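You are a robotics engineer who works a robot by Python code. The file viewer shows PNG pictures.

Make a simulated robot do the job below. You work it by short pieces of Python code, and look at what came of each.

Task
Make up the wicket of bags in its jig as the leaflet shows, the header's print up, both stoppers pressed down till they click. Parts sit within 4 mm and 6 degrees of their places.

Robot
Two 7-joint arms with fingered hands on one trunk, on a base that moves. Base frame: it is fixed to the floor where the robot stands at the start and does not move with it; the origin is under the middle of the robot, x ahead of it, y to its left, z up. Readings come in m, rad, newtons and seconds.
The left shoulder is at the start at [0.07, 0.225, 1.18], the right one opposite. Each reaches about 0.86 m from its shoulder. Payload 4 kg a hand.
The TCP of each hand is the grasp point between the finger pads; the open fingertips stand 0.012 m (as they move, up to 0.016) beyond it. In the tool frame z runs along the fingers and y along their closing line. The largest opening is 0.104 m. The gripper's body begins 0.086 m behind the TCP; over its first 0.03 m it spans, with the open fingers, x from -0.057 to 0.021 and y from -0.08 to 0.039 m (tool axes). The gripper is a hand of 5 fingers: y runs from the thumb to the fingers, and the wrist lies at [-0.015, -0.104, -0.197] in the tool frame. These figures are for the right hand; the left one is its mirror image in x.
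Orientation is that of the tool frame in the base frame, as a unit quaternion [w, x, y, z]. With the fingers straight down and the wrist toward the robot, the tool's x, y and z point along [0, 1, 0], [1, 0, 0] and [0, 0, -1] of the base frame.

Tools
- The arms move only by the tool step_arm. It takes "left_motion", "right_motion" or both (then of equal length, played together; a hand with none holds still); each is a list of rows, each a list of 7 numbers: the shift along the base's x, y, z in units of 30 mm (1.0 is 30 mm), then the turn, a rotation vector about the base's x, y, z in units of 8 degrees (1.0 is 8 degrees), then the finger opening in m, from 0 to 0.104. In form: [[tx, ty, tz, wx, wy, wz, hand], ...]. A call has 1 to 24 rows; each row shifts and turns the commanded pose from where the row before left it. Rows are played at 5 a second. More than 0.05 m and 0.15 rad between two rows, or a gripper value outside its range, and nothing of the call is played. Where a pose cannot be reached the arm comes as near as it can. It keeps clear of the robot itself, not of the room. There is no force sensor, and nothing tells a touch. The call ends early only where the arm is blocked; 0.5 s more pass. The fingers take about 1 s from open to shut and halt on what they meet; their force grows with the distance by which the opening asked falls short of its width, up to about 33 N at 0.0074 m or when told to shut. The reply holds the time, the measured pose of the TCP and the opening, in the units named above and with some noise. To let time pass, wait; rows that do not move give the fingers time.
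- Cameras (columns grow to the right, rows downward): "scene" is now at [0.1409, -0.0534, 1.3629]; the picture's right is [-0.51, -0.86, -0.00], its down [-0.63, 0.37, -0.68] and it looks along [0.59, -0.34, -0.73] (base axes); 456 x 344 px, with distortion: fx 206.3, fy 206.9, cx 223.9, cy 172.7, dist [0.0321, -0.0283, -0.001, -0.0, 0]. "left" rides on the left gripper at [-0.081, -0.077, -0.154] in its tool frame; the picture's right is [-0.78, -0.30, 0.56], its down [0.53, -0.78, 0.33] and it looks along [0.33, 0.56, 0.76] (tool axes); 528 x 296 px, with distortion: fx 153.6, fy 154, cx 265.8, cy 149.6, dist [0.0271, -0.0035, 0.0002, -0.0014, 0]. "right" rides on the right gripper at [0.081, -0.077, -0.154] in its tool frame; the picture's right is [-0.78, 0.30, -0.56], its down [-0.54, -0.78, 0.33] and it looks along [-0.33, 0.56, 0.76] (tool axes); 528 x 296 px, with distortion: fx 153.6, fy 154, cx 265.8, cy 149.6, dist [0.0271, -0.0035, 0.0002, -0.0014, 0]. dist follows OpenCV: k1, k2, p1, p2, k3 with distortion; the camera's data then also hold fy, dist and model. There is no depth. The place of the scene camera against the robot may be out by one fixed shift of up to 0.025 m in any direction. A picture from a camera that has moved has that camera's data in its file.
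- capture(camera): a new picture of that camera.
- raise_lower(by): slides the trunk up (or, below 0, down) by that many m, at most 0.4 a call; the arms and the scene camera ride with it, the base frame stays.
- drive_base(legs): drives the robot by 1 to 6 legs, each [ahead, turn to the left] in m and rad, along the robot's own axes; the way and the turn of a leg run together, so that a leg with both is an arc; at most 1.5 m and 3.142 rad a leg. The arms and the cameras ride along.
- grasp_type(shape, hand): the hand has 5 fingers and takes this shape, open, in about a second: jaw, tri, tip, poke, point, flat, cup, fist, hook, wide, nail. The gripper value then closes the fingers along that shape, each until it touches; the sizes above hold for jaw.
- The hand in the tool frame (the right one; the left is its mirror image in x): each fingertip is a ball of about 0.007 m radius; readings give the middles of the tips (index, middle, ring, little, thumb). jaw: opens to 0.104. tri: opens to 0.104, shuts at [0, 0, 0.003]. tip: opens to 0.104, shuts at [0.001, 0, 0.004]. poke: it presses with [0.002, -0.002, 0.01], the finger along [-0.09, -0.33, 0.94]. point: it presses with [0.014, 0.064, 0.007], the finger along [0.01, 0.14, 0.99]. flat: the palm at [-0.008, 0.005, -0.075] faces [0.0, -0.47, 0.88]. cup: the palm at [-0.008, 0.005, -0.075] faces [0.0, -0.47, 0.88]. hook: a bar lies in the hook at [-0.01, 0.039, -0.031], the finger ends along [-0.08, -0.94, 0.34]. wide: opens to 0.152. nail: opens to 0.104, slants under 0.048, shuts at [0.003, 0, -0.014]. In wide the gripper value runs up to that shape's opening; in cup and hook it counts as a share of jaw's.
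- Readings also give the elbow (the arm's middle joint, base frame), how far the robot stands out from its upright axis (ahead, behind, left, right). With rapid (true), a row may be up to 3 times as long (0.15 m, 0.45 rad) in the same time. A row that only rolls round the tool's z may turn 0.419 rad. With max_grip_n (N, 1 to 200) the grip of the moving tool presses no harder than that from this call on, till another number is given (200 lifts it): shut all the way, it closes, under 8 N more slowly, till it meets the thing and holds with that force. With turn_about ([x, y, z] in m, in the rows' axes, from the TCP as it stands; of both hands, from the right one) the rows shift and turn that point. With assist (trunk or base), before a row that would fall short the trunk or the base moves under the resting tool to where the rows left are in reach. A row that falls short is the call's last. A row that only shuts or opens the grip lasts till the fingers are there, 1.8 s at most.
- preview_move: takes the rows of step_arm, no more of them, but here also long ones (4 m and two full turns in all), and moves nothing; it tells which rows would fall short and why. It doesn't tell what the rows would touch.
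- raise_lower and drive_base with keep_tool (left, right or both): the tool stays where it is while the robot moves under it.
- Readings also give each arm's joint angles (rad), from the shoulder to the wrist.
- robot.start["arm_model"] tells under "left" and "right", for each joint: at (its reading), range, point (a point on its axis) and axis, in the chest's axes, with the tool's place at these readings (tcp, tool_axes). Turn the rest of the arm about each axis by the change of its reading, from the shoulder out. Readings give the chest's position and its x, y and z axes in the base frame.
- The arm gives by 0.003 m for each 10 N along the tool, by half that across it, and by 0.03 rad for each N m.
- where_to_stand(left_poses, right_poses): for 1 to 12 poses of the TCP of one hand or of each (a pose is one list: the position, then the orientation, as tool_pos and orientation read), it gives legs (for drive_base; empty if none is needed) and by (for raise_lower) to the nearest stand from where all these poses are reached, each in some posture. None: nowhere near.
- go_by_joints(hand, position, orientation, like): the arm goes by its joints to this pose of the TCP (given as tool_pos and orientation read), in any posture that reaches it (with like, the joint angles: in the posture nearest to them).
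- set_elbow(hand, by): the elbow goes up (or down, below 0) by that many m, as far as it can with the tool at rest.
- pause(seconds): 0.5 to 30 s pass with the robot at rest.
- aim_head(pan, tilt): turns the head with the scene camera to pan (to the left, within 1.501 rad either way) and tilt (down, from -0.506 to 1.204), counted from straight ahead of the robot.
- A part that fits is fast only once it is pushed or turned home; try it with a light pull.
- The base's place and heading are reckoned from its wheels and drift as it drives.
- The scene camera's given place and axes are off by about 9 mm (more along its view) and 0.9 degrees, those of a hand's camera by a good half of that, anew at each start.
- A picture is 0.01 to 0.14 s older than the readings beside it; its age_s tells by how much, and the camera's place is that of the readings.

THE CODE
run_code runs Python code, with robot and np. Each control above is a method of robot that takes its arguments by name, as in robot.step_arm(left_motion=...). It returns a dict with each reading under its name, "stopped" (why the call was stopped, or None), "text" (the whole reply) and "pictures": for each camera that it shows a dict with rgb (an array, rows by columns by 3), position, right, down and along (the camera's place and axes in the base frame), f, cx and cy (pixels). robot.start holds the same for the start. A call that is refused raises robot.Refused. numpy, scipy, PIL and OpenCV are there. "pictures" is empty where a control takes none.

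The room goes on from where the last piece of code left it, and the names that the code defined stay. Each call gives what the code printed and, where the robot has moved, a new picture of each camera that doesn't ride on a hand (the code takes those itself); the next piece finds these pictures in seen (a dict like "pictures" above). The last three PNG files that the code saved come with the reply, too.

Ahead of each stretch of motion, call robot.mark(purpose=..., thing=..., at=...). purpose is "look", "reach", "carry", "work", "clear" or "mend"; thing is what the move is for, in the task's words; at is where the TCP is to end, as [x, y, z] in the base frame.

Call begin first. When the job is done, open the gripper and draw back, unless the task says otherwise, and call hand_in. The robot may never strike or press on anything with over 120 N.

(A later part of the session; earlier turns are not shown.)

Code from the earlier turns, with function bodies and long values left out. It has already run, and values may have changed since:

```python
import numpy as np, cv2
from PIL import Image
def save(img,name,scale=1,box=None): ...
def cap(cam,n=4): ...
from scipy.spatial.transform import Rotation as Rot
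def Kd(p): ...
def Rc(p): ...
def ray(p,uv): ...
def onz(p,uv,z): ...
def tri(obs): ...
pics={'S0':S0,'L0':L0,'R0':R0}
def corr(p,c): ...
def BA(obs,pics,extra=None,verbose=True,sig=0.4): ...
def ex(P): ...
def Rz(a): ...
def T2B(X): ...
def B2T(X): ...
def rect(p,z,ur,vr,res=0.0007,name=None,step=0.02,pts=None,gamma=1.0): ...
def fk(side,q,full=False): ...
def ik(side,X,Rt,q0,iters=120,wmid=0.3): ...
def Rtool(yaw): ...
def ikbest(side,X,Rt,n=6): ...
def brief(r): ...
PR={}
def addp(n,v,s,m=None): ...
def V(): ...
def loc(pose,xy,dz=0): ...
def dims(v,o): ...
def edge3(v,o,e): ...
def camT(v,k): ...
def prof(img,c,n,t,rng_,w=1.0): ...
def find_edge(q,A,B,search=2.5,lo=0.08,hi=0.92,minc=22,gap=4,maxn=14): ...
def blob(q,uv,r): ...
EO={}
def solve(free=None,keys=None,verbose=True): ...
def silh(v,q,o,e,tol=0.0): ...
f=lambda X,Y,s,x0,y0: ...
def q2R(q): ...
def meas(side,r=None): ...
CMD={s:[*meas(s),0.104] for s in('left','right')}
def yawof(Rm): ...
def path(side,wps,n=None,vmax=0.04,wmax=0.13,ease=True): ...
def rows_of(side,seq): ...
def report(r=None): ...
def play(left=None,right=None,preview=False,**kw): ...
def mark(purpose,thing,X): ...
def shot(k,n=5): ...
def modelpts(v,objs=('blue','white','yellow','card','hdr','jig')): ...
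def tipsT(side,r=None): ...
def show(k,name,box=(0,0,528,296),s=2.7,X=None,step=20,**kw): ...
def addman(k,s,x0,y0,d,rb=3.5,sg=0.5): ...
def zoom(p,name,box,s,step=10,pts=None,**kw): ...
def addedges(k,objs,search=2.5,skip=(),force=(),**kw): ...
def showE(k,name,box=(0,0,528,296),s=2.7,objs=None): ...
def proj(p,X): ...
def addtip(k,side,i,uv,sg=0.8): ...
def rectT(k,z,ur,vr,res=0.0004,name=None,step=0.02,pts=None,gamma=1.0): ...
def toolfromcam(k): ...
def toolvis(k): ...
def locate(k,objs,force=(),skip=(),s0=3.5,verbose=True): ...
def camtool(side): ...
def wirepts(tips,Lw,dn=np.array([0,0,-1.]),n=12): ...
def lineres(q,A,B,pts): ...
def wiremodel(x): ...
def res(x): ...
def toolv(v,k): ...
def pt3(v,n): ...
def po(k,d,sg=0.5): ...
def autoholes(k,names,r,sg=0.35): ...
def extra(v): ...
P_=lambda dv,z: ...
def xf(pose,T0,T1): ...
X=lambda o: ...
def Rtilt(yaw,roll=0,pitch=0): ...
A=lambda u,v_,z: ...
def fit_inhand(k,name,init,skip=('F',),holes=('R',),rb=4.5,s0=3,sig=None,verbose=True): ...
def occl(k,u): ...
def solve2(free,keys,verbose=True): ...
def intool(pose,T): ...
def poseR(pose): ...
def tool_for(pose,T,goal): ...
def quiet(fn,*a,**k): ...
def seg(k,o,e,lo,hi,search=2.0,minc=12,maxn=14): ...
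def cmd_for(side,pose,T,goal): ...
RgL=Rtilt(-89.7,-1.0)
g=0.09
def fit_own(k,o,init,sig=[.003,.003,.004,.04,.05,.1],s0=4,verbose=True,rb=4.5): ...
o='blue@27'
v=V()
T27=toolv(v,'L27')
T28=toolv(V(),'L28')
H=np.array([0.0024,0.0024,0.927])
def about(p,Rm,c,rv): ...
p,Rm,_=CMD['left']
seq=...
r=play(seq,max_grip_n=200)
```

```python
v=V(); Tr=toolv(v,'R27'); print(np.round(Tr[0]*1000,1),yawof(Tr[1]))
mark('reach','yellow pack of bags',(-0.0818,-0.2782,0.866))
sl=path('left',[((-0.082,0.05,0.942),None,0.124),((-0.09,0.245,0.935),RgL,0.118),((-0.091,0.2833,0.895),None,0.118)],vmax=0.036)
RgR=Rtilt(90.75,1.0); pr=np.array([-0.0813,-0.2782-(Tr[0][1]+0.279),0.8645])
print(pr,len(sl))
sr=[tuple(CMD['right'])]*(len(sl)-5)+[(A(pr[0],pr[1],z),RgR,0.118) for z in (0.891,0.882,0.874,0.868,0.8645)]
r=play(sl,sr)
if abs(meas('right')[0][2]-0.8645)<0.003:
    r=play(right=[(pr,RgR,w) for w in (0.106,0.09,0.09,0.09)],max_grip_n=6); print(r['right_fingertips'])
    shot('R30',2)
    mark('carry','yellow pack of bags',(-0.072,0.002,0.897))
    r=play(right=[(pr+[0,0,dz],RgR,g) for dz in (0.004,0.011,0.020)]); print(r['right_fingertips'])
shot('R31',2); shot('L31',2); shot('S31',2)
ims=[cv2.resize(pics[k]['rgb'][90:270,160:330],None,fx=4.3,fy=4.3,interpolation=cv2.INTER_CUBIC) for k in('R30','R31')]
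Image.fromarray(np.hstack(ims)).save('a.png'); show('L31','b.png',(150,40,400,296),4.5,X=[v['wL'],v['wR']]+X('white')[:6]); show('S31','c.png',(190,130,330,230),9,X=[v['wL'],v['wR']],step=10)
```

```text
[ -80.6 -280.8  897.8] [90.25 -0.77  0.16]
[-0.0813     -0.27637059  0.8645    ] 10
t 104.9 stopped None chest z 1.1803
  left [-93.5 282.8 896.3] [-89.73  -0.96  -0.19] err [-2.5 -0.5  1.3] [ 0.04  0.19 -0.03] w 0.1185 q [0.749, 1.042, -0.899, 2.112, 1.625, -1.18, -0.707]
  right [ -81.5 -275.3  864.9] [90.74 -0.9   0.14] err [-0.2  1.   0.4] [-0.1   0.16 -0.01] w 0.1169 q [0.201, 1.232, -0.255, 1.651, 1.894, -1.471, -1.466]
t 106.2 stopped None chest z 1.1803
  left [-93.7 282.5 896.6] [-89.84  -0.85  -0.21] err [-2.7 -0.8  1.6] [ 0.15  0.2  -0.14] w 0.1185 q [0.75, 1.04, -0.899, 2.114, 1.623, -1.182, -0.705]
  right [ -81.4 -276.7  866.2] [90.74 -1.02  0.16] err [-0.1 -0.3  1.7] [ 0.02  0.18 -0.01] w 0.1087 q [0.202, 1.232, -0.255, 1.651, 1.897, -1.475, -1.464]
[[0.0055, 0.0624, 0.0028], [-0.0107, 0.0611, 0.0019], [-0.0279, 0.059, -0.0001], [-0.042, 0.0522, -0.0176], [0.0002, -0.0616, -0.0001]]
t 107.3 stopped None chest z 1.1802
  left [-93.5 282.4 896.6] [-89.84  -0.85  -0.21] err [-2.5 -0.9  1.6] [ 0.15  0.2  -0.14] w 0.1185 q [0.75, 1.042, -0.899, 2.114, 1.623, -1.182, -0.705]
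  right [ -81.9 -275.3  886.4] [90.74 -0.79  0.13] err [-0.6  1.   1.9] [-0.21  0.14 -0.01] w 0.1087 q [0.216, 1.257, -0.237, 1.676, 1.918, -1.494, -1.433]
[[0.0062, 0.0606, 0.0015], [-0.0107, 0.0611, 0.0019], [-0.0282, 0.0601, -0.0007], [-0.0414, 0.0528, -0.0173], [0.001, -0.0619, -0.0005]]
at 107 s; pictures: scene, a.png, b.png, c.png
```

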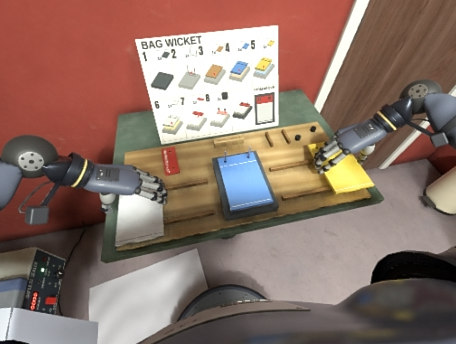

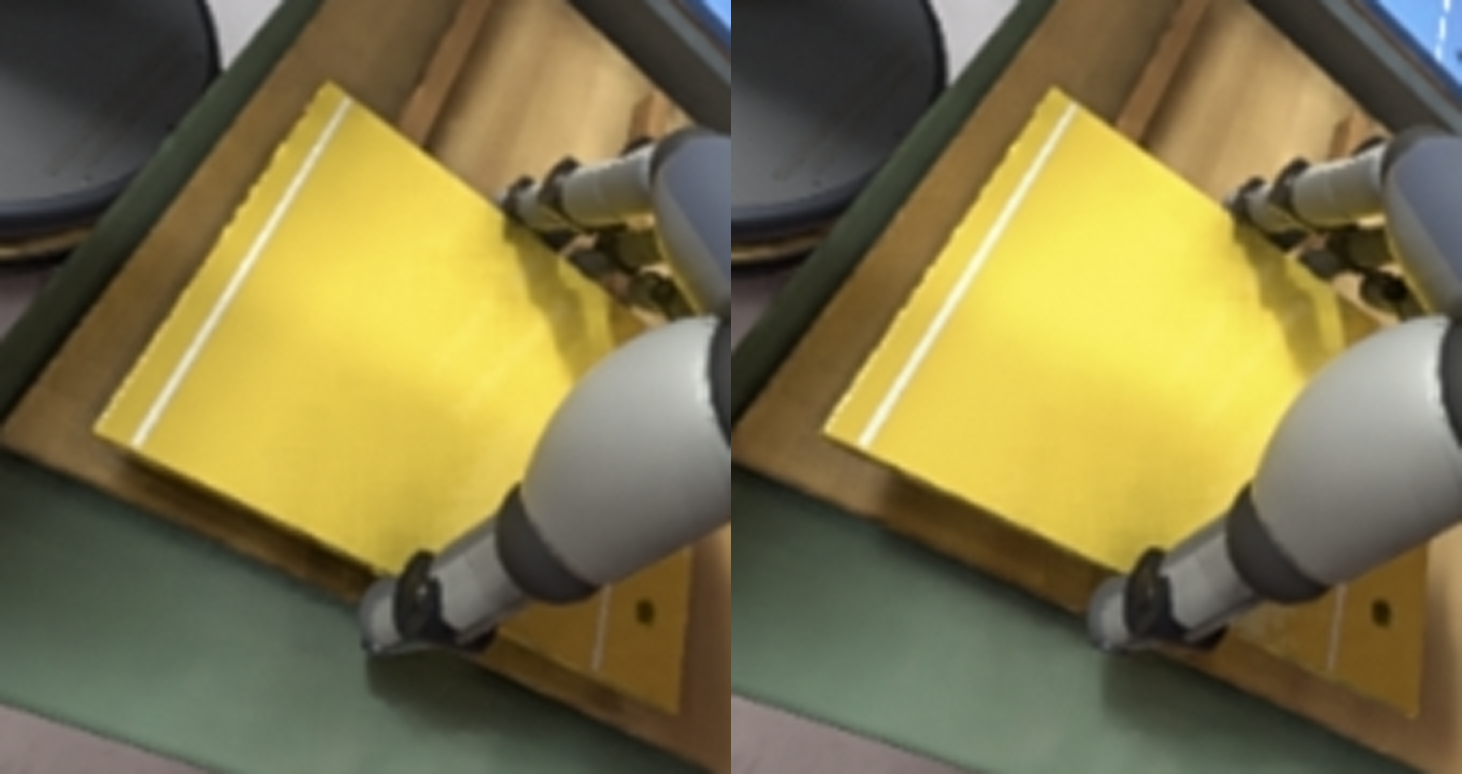

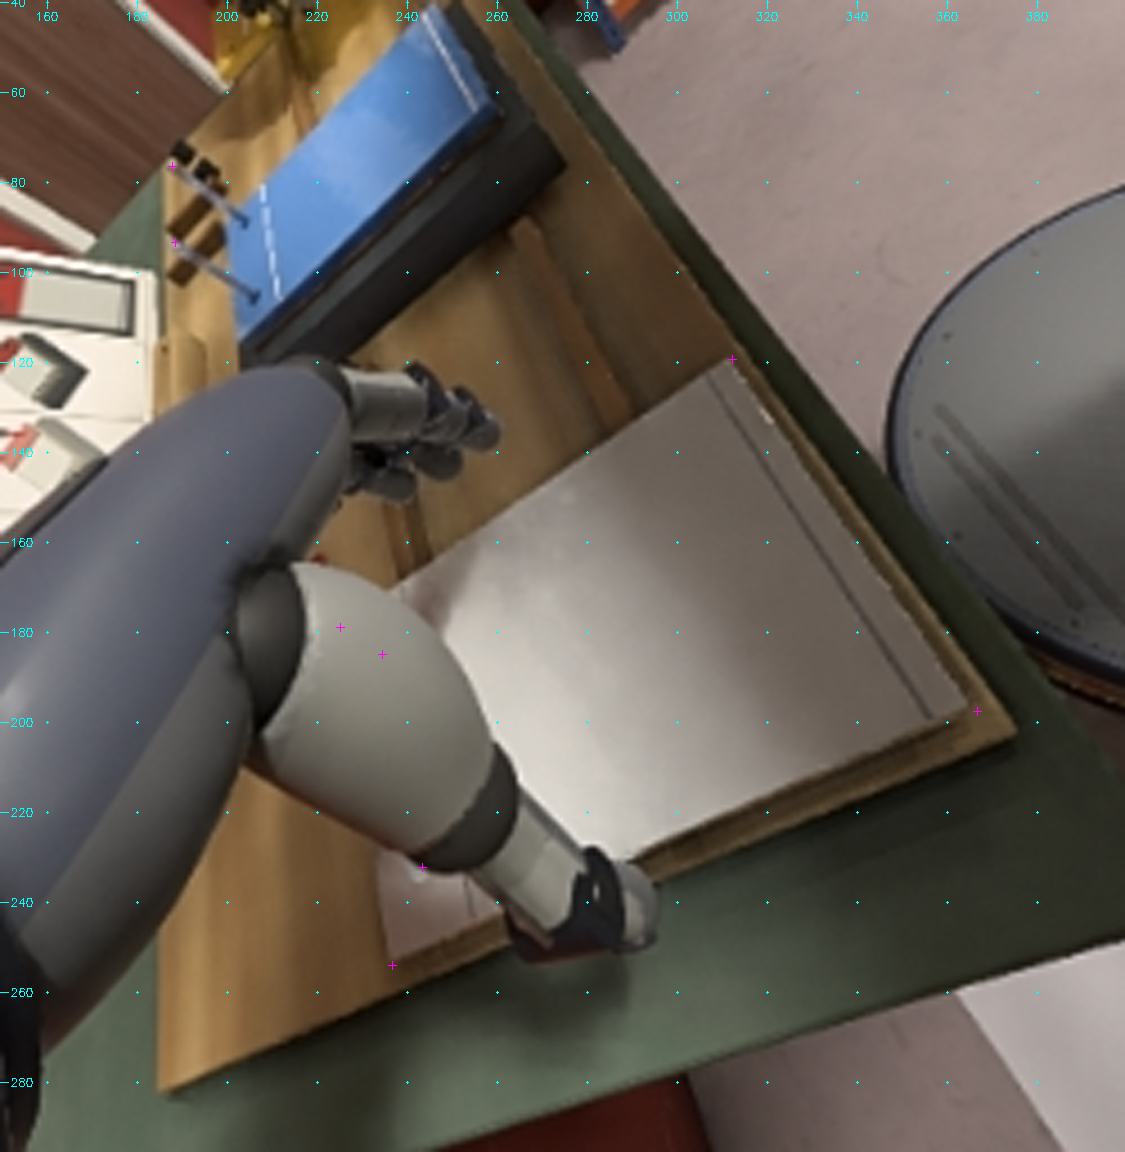

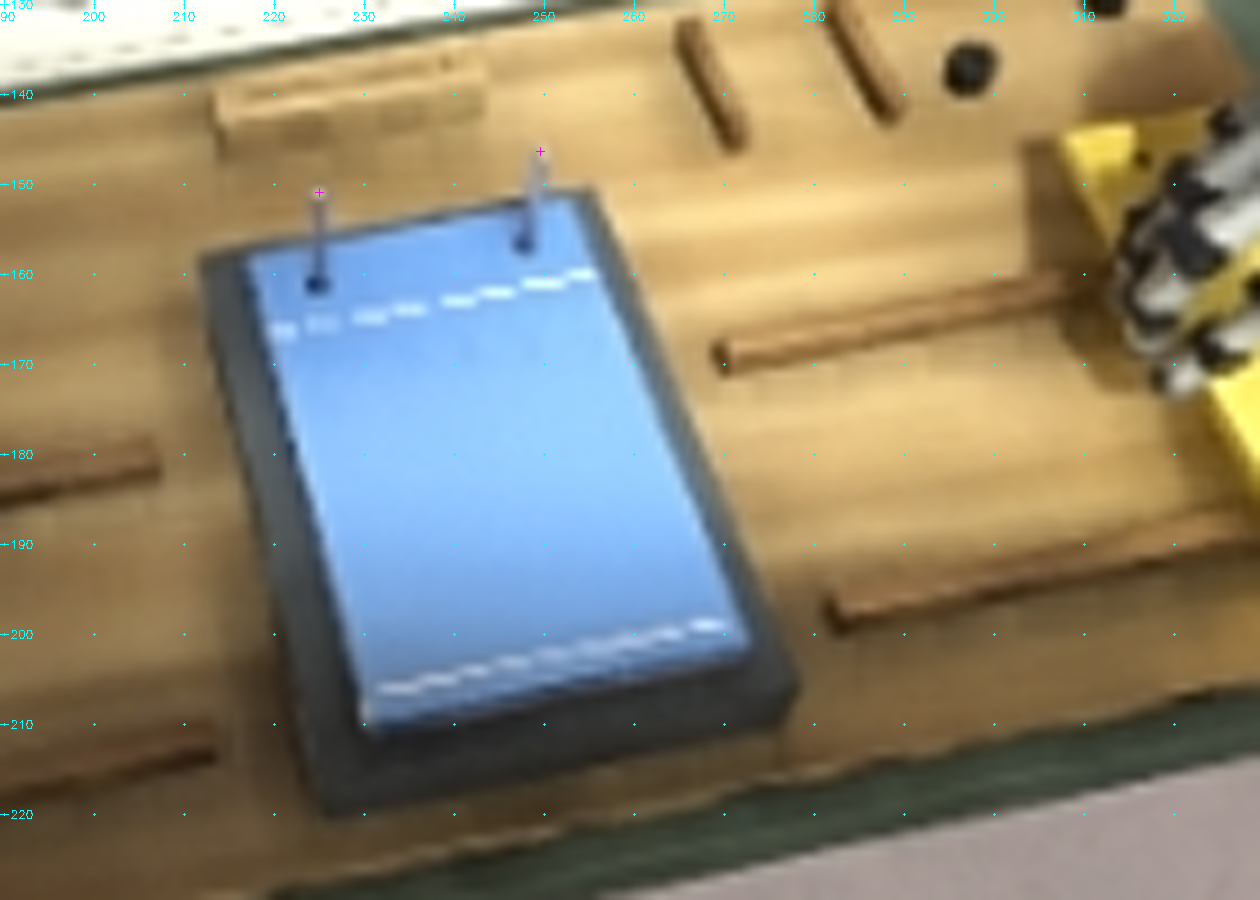

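```python
v=V(); T30=toolv(v,'R30'); T31=toolv(v,'R31')
quiet(fit_own,'R30','yellow@30',v['yellow@1'],sig=[.003,.003,.002,.03,.003,.003])
v=V(); fit_own('R31','yellow@31',xf(v['yellow@30'],T30,T31)+[0,0,0.001,0,0.0,-0.02]); v=V()
pt,Rt=cmd_for('right',v['yellow@31'],T31,[0.0024,0.0024,0.954,0.006,0.0,-0.01]); print(np.round(pt*1000,1),yawof(Rt))
seq=path('right',[((-0.081,-0.255,0.915),None,g),((-0.078,-0.17,0.950),Rt,g),((pt[0]-0.002,-0.06,0.952),None,g),(pt,None,g)],vmax=0.034)
r=play(right=seq); print(r['right_fingertips'])
shot('L32',2); shot('R32',2); shot('S32',2)
T32=toolv(V(),'R32'); addp('yellow@32',xf(v['yellow@31'],T31,T32),[.005,.005,.005,.05,.08,.1])
show('R32','a.png',(130,70,360,296),5,X=X('yellow@32')); show('L32','b.png',(160,0,290,130),9,X=X('yellow@32'),step=10); show('S32','c.png',(190,110,330,220),9,X=X('yellow@32'),step=10)
```

```text
R31 yellow@31N:-0.0/0.1 yellow@31L:0.0/0.0 yellow@31R:-0.0/0.1 yellow@31.R:(-0.0,-0.0)
yellow@31 [  -7.9 -277.6  892.9    4.1   -8.1  -41.4] +- [ 0.2  0.3  0.7  3.5 15.  14.3]
cost 1.1 n 53
[[-74.8  33.8  -6.3]
 [-74.2 -36.1  -7.8]
 [ 77.9   0.1  -0.4]]
[-71.2   3.6 948. ] [90.82 -1.48  1.78]
t 109.7 stopped None chest z 1.1802
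  left [-93.5 282.7 896.5] [-89.84  -0.85  -0.21] err [-2.5 -0.6  1.5] [ 0.15  0.2  -0.14] w 0.1185 q [0.75, 1.04, -0.899, 2.114, 1.623, -1.182, -0.705]
  right [-69.5   5.6 948.3] [90.7  -1.35  1.72] err [1.6 2.1 0.3] [-0.13 -0.06 -0.12] w 0.1094 q [0.744, 0.716, -0.641, 2.04, 1.538, -1.531, -0.559]
[[0.0062, 0.0606, 0.0015], [-0.0107, 0.0611, 0.0019], [-0.0269, 0.0606, -0.0006], [-0.0415, 0.0539, -0.0172], [0.0001, -0.0614, -0.0001]]
at 110 s; pictures: scene, a.png, b.png, c.png
```

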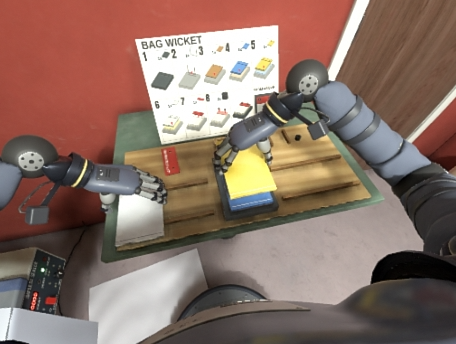

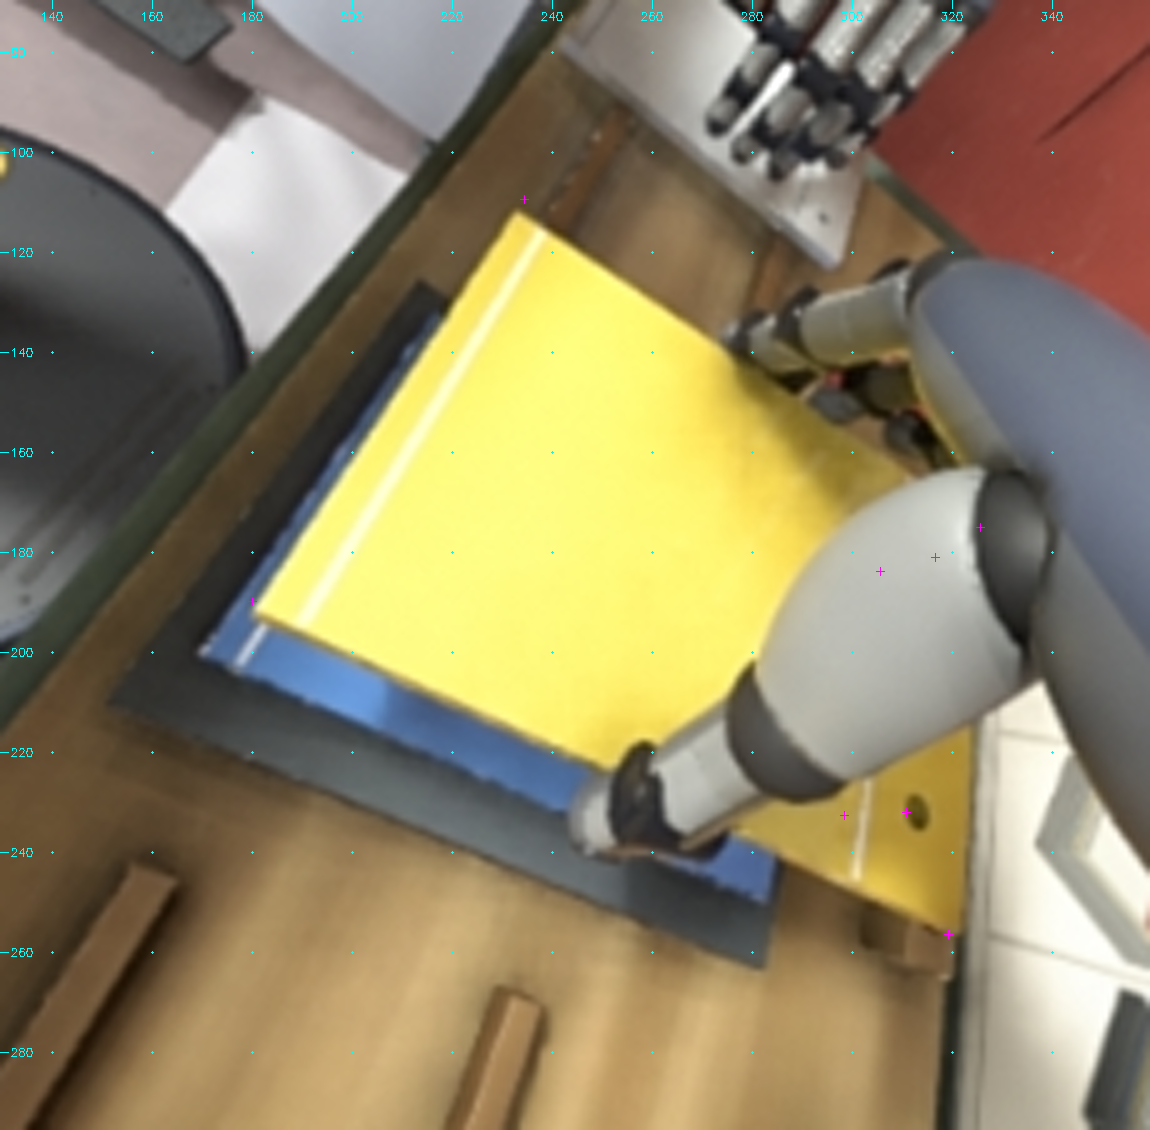

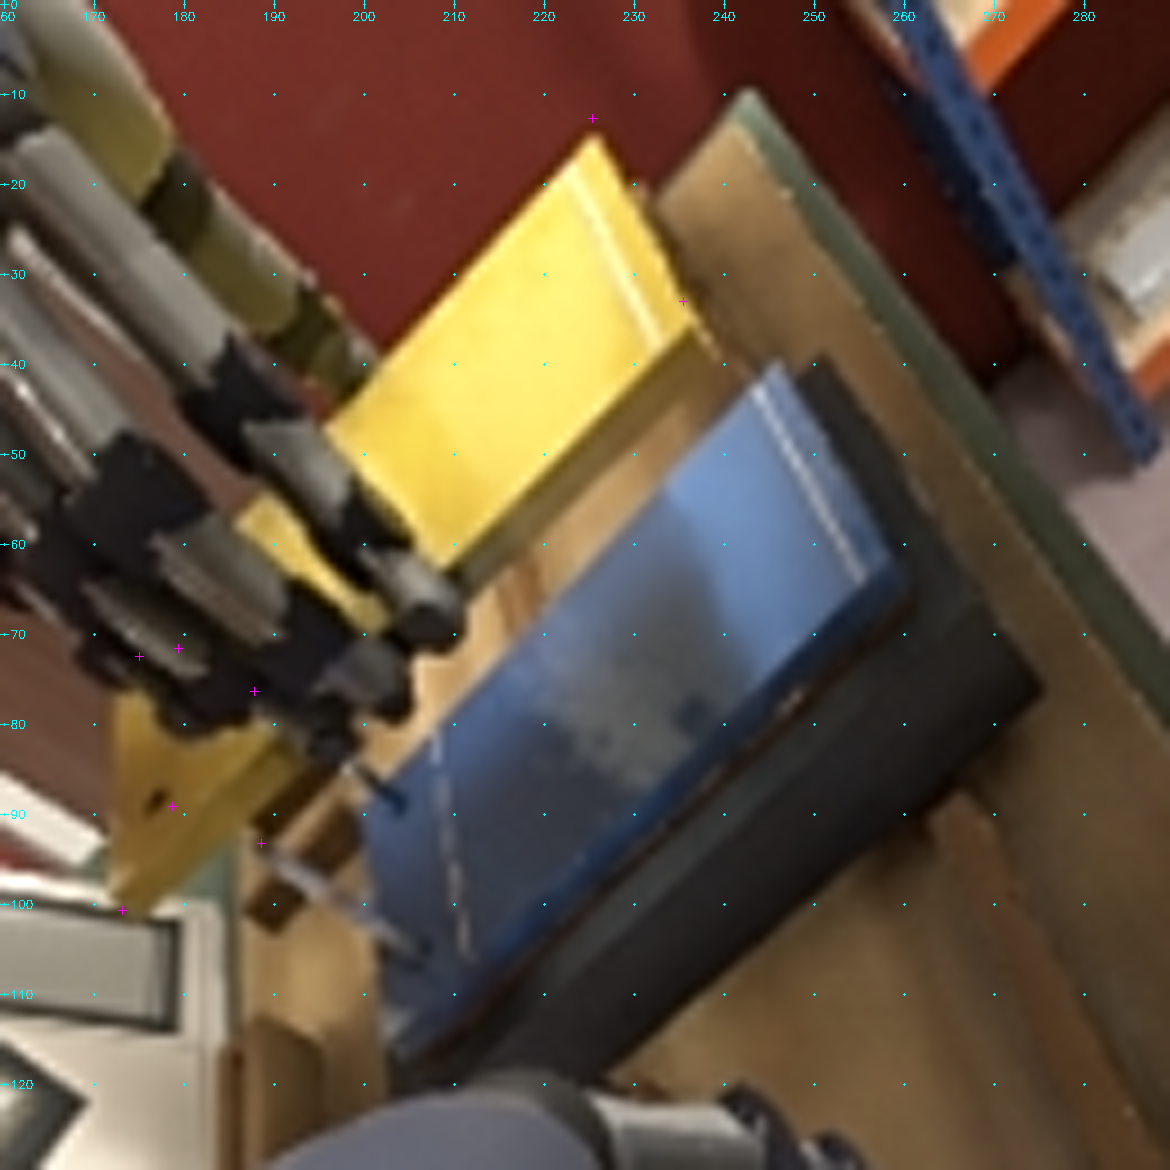

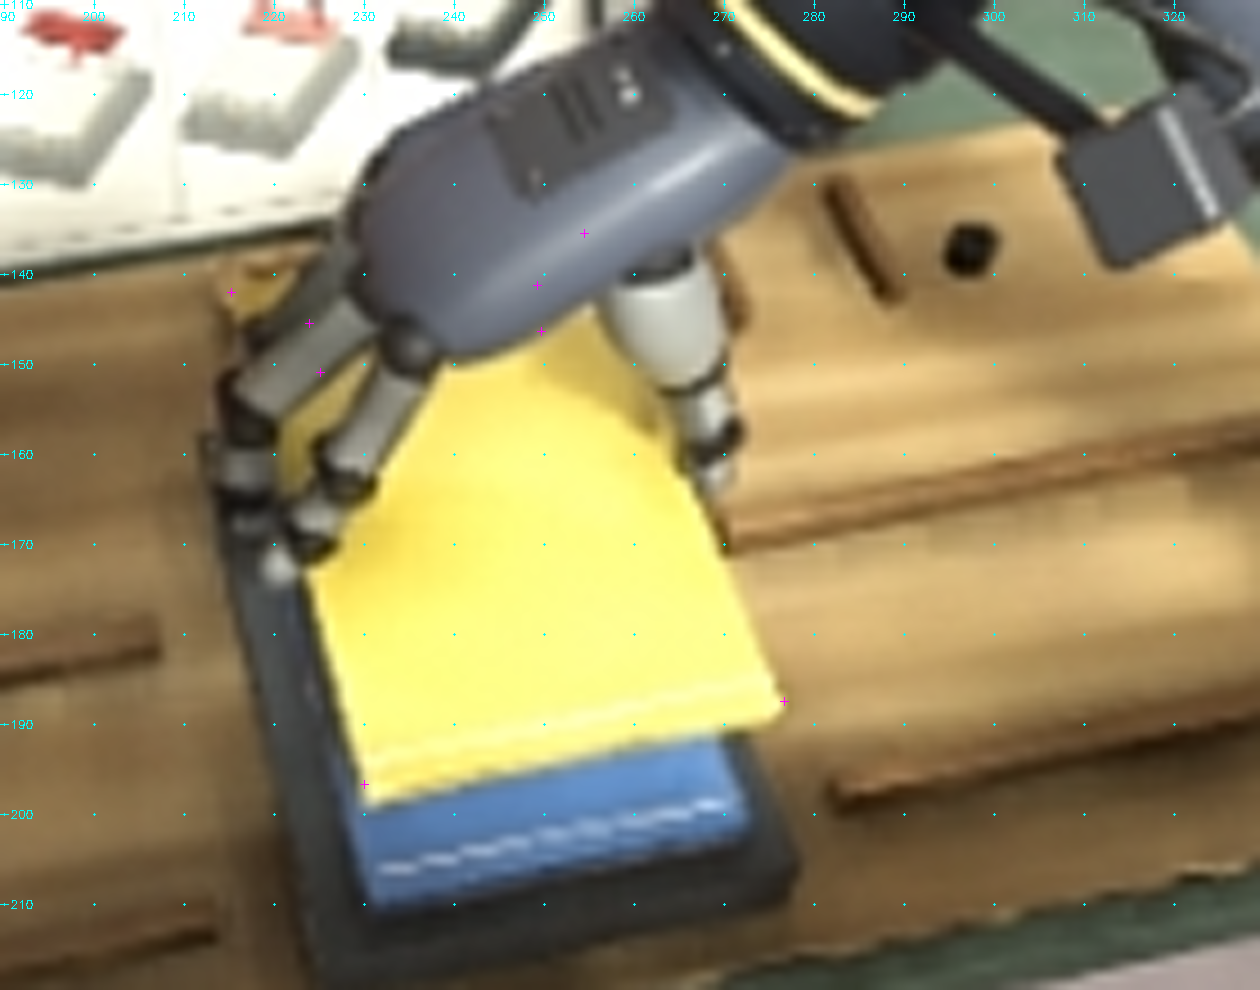

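```python
def jit(*ks):
    for k in ks: addp('j'+k,np.zeros(6),([.001]*3+[.002]*3) if k[0]!='S' else ([.0005]*3+[.001]*3))
jit('L31','S31','L32','R32','S32')
addp('blue@j',[0.0024,0.0024,0.8895,0.003],[.003,.003,.002,.03])
addp('wL2',V()['wL'],[.002,.002,.0005]); addp('wR2',V()['wR'],[.002,.002,.0005])
po('L31',{'wL2':(188.6,93.4),'wR2':(188.3,77.0)},0.5); po('S31',{'wL2':(225,150.7),'wR2':(249.6,146.3)},0.5)
for it in range(3):
    s_=3 if it==0 else 1.75
    addedges('S31',('jig',),2,skip=[('jig','F')]); addedges('S31',('blue@j',),2,force=[('blue@j',e) for e in 'FR'],skip=[('blue@j','N')])
    k='L31'; seg(k,'blue@j','R',.05,.95,s_); seg(k,'blue@j','F',.05,.95,s_); seg(k,'blue@j','L',.05,.95,1.5); seg(k,'white','N',.05,.95,s_); seg(k,'white','R',.25,.95,s_); seg(k,'white','L',.05,.45,s_); seg(k,'white','F',.03,.25,s_)
    solve2(['blue@j','jL31','jS31','wL2','wR2'],['L31','S31'],it==2)
o='yellow@32'; PR[o][0][:]+=[0,0,0.003,0,0.0,-0.06]; PR[o][1][:]=PR[o][0]
for it in range(4):
    s_=3.0 if it<2 else 1.75; k='R32'
    seg(k,o,'N',.05,.95,s_); seg(k,o,'L',.03,.38,s_); seg(k,o,'R',.58,.97,s_); seg(k,o,'R',.03,.97,s_,maxn=24); EO[k][o,'R']=[u for u in EO[k][o,'R'] if not occl(k,u)]; autoholes(k,[o+'.R'],5,.4)
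    seg(k,'jig','R',.05,.95,s_); seg(k,'jig','N',.05,.9,s_); seg(k,'jig','F',.85,.97,s_); seg(k,'blue@j','N',.05,.4,2)
    k='L32'
    seg(k,'blue@j','R',.4,.95,2); seg(k,'blue@j','L',.05,.45,1.5); seg(k,'white','N',.05,.95,s_); seg(k,'white','R',.25,.95,s_); seg(k,'white','L',.05,.45,s_); seg(k,'white','F',.03,.25,s_)
    seg(k,o,'R',.65,.95,s_); seg(k,o,'F',.05,.35,s_); seg(k,o,'L',.05,.4,2); autoholes(k,[o+'.L'],2.2,.35)
    k='S32'
    seg(k,'white','R',.5,.95,2); seg(k,'jig','R',.75,.95,2); seg(k,o,'R',.62,.97,s_); seg(k,o,'L',.03,.4,s_)
    solve2([o,'jR32','jL32','jS32'],['R32','L32','S32'],it==3)
v=V(); T32=toolv(v,'R32'); print(np.round(T32[0]*1000,1),yawof(T32[1])); print('holes bottom',np.round(loc(v[o],[(0,.035),(0,-.035)],-0.008)*1000,1),'tips',np.round([v['wL2']*1000,v['wR2']*1000],1)); print(np.round(intool(v[o],T32)*1000,1))
showE('R32','a.png',(130,70,360,296),5); showE('L32','b.png',(160,0,290,130),9)
```

```text
L31 blue@jR:0.0/0.1 blue@jF:-0.1/0.1 blue@jL:-0.0/0.1 whiteN:-0.0/0.2 whiteR:-0.1/0.1 whiteL:0.1/0.2 whiteF:0.0/0.4 wL2:(-0.6,-0.1) wR2:(-1.0,-0.5)
S31 jigR:0.0/0.1 blue@jF:0.2/0.1 blue@jR:-0.0/0.1 wL2:(-0.0,0.4) wR2:(-0.2,0.3)
blue@j [  3.2   2.8 889.9   9.1] +- [0.9 0.8 0.7 6.3]
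wL2 [  2.   37.4 935.1] +- [1.3 1.1 0.5]
wR2 [  3.6 -32.4 934.9] +- [1.4 1.2 0.6]
cost 10.7 n 145
L32 blue@jR:0.1/0.1 blue@jL:-0.0/0.3 whiteN:-0.0/0.1 whiteR:-0.1/0.1 whiteL:0.1/0.3 whiteF:-0.0/0.4 yellow@32R:-0.0/0.1 yellow@32F:-1.0/0.2 yellow@32L:-0.1/0.3 yellow@32.L:(-0.3,-0.3)
R32 yellow@32N:-0.1/0.2 yellow@32L:-0.0/0.1 yellow@32R:-0.1/0.3 jigR:0.2/0.7 jigN:0.3/0.2 jigF:-0.1/0.1 blue@jN:-0.3/0.1 yellow@32.R:(0.2,0.5)
S32 whiteR:-0.3/0.3 jigR:0.3/0.2 yellow@32R:-0.1/0.1 yellow@32L:-0.1/0.5
yellow@32 [  5.3   5.2 957.1   7.3 -11.2 -57.8] +- [0.3 0.4 0.6 3.  3.1 4.6]
cost 46.1 n 211
[-69.5   5.9 949. ] [90.85 -1.23  1.82]
holes bottom [[  5.6  40.1 948.7]
 [  6.1 -29.9 949.5]] tips [[  2.   37.4 935.1]
 [  3.6 -32.4 934.9]]
[[-74.8  33.4  -9.3]
 [-74.2 -36.6 -11.6]
 [ 77.4  -0.7   3.2]]
at 110 s; pictures: a.png, b.png
```

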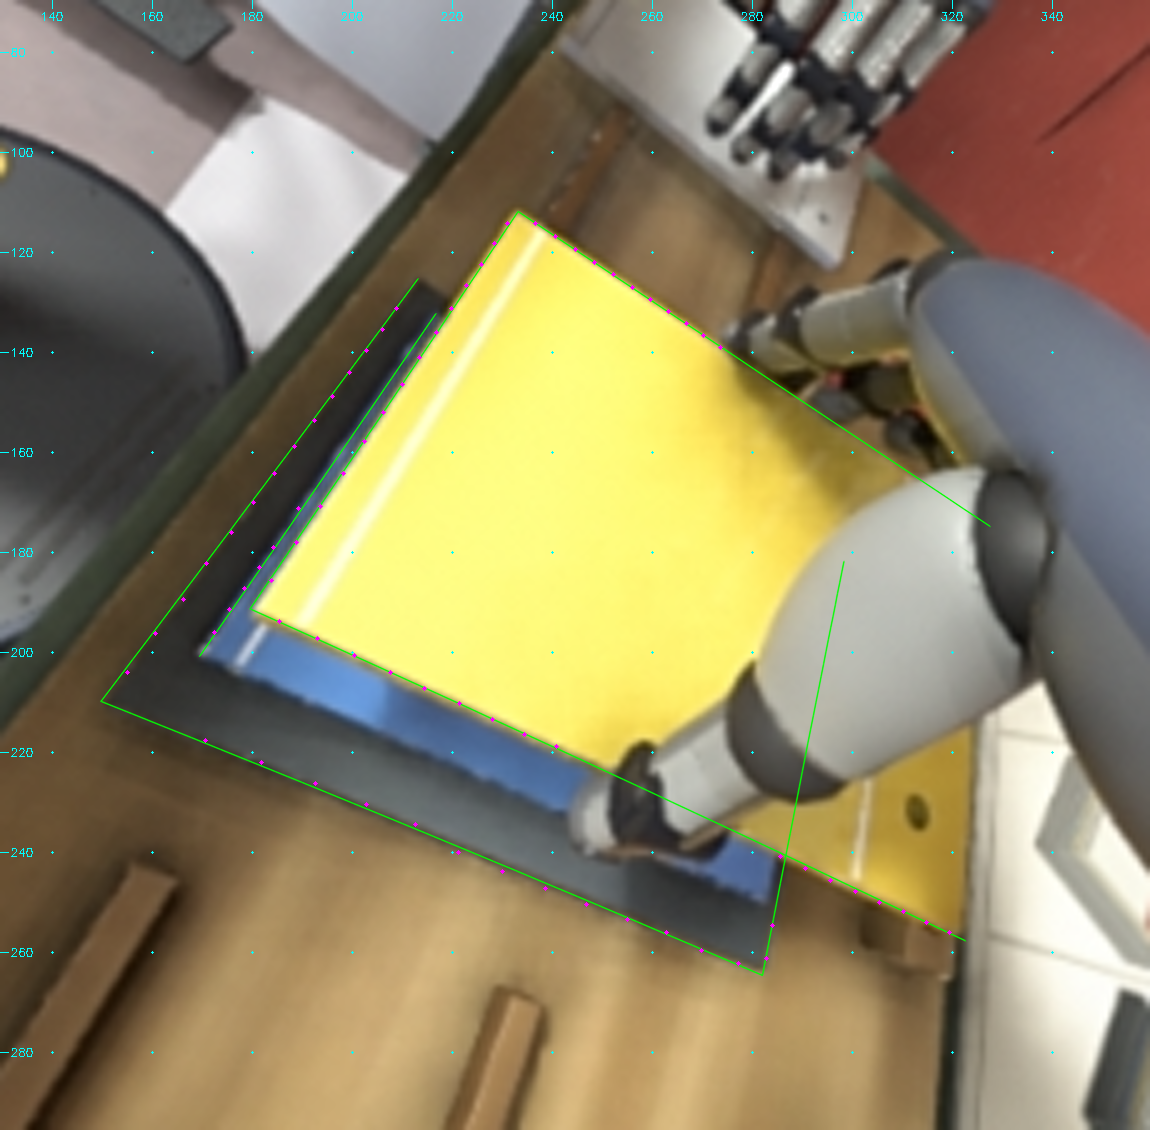

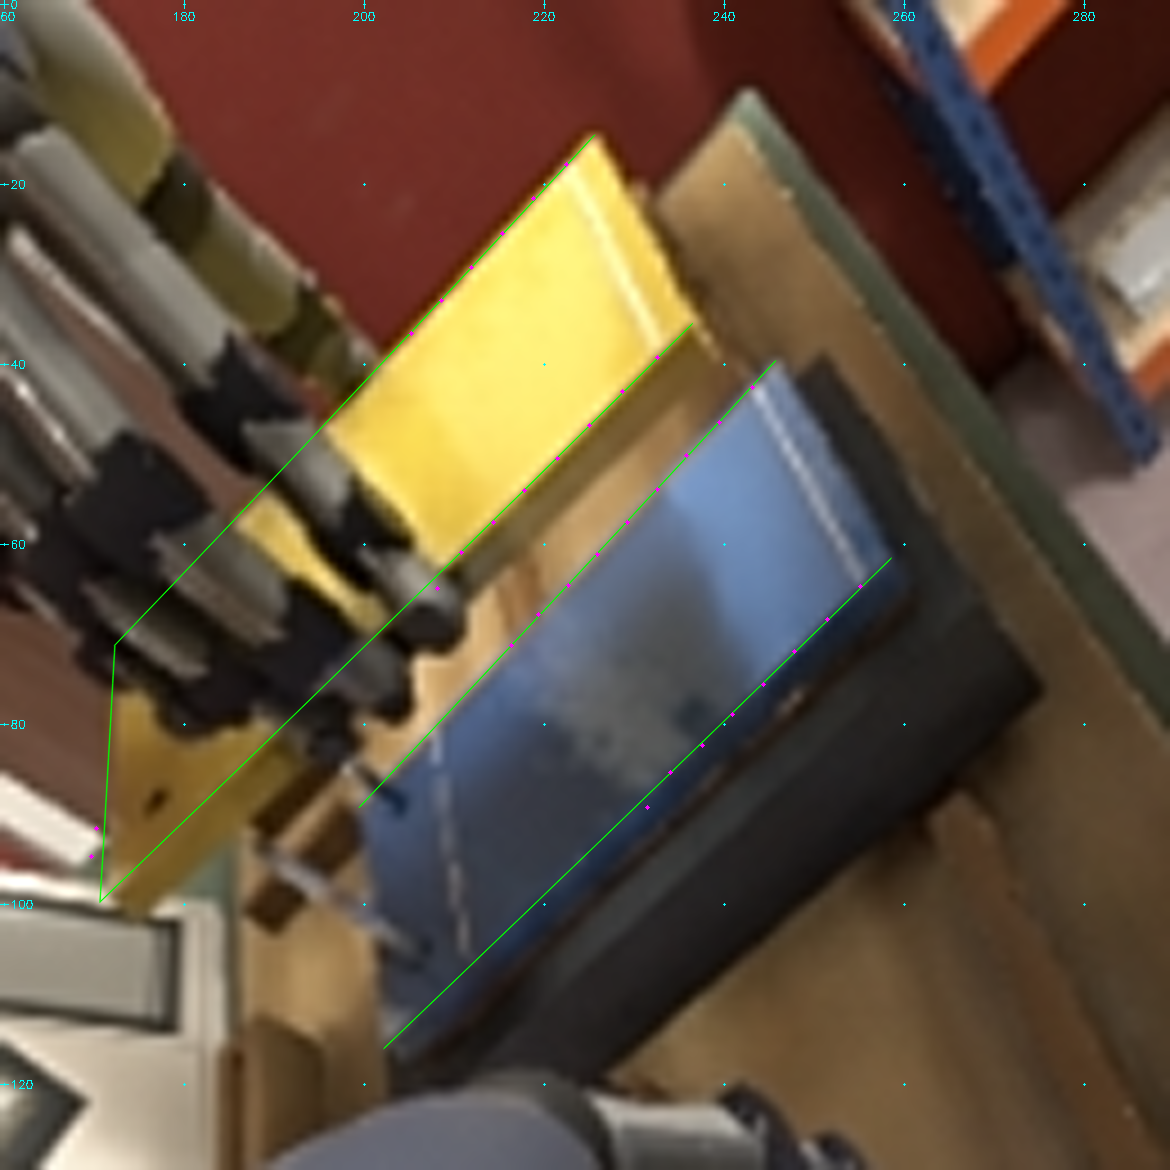

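```python
del EO['L32'][o,'F']; solve2([o,'jR32','jL32','jS32'],['R32','L32','S32'],False); v=V(); T32=toolv(v,'R32'); print(np.round(v[o]*1000,1))
seq=[]
for z,ro,pit in ((0.953,-0.008,-0.05),(0.948,-0.005,-0.04),(0.943,-0.005,-0.035),(0.938,-0.005,-0.035),(0.933,-0.005,-0.035),(0.927,-0.005,-0.035)):
    seq.append((*cmd_for('right',v[o],T32,[0.0026+0.008*pit+0.0015,0.0028,z,0.009,ro,pit]),g))
r=play(right=seq); print(r['right_fingertips'])
shot('L33',2); shot('R33',2)
T33=toolv(V(),'R33'); addp('yellow@33',xf(v[o],T32,T33),[.003,.003,.002,.03,.03,.06])
show('R33','a.png',(130,70,360,296),5,X=X('yellow@33')[:4]); show('L33','b.png',(160,0,290,130),9,X=X('yellow@33')[:4],step=10,gain=1.3)
```

```text
[  5.4   5.3 956.2   9.  -12.8 -50.4]
t 111.5 stopped None chest z 1.1802
  left [-93.5 282.7 896.5] [-89.73  -0.85  -0.21] err [-2.5 -0.6  1.5] [ 0.15  0.21 -0.03] w 0.1185 q [0.75, 1.042, -0.899, 2.114, 1.623, -1.182, -0.705]
  right [-72.3   2.6 921.3] [90.69 -1.58  2.46] err [0.5 1.5 1.4] [-0.34 -0.21 -0.12] w 0.1094 q [0.675, 0.733, -0.651, 2.028, 1.513, -1.487, -0.613]
[[0.0062, 0.0606, 0.0015], [-0.0107, 0.0611, 0.0019], [-0.0269, 0.0606, -0.0006], [-0.0428, 0.0545, -0.0175], [0.0001, -0.0614, -0.0001]]
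at 112 s; pictures: scene, a.png, b.png
```

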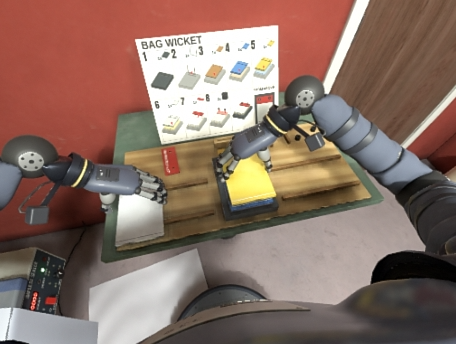

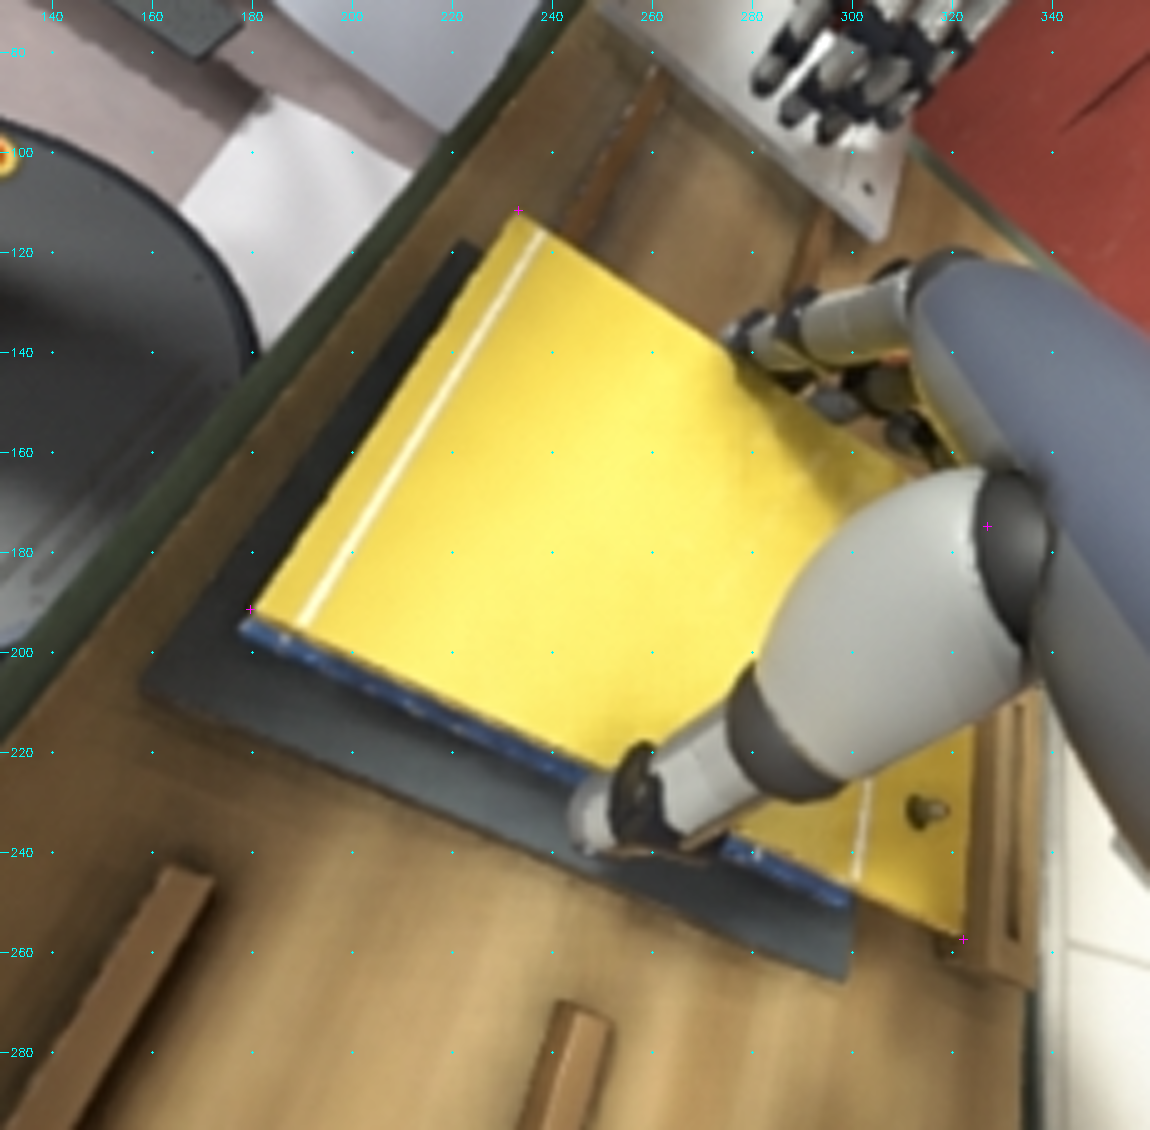

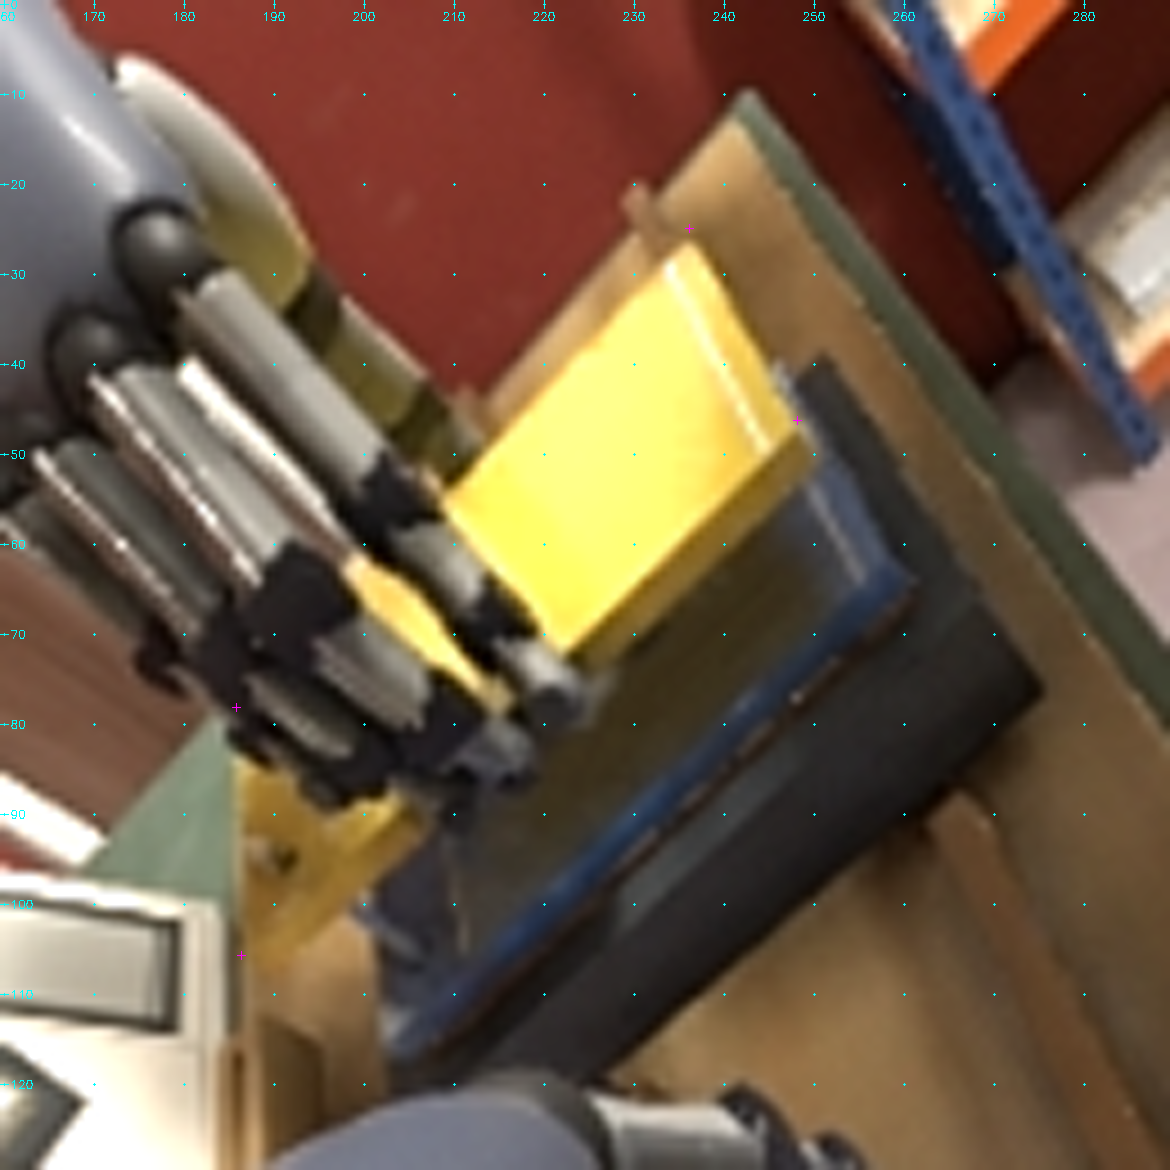

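```python
def setdown(side,H,steps,thing,du=0.0,back=(-0.006,0,0.036)):
    p,Rm,_=CMD[side]; seq=[]
    for dz,a in steps:
        p2,R2=about(p,Rm,H,[0,a,0]); seq.append((p2+[du,0,dz],R2,g))
    play(**{side:seq})
    p,Rm,_=CMD[side]; mark('clear',thing,p+back)
    seq=[(p,Rm,0.112),(p,Rm,0.122),(p+[0,0,0.001],Rm,0.124),(p+[-0.001,0,0.012],Rm,0.124),(p+back,Rm,0.124)]
    return play(**{side:seq},max_grip_n=200)
r=setdown('right',np.array([0.0024,0.0024,0.928]),((-0.008,0.3),(-0.017,0.7),(-0.024,1.0),(-0.028,1.2),(-0.0295,1.2)),'yellow pack of bags',du=-0.0003)
shot('L34',2); shot('R34',2)
show('R34','a.png',(130,70,360,296),5,X=[]); show('L34','b.png',(160,0,290,130),9,X=[],step=10,gain=1.3)
```

```text
t 112.9 stopped None chest z 1.1803
  left [-93.8 282.6 896.6] [-89.73  -0.85  -0.21] err [-2.8 -0.7  1.6] [ 0.15  0.21 -0.03] w 0.1185 q [0.75, 1.042, -0.899, 2.114, 1.623, -1.182, -0.705]
  right [-72.7   2.3 894.4] [90.67 -1.87  3.55] err [0.6 1.2 2.4] [-0.07 -0.31 -0.1 ] w 0.1094 q [0.628, 0.728, -0.67, 1.99, 1.489, -1.452, -0.663]
t 114.8 stopped None chest z 1.1802
  left [-93.7 282.6 896.6] [-89.73  -0.85  -0.21] err [-2.7 -0.7  1.6] [ 0.15  0.21 -0.03] w 0.1185 q [0.75, 1.042, -0.899, 2.114, 1.623, -1.182, -0.705]
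  right [-79.5   1.1 926.9] [90.67 -1.89  3.44] err [-0.2 -0.  -1.1] [-0.05 -0.43 -0.11] w 0.1233 q [0.681, 0.74, -0.642, 2.046, 1.538, -1.497, -0.586]
at 115 s; pictures: scene, a.png, b.png
```

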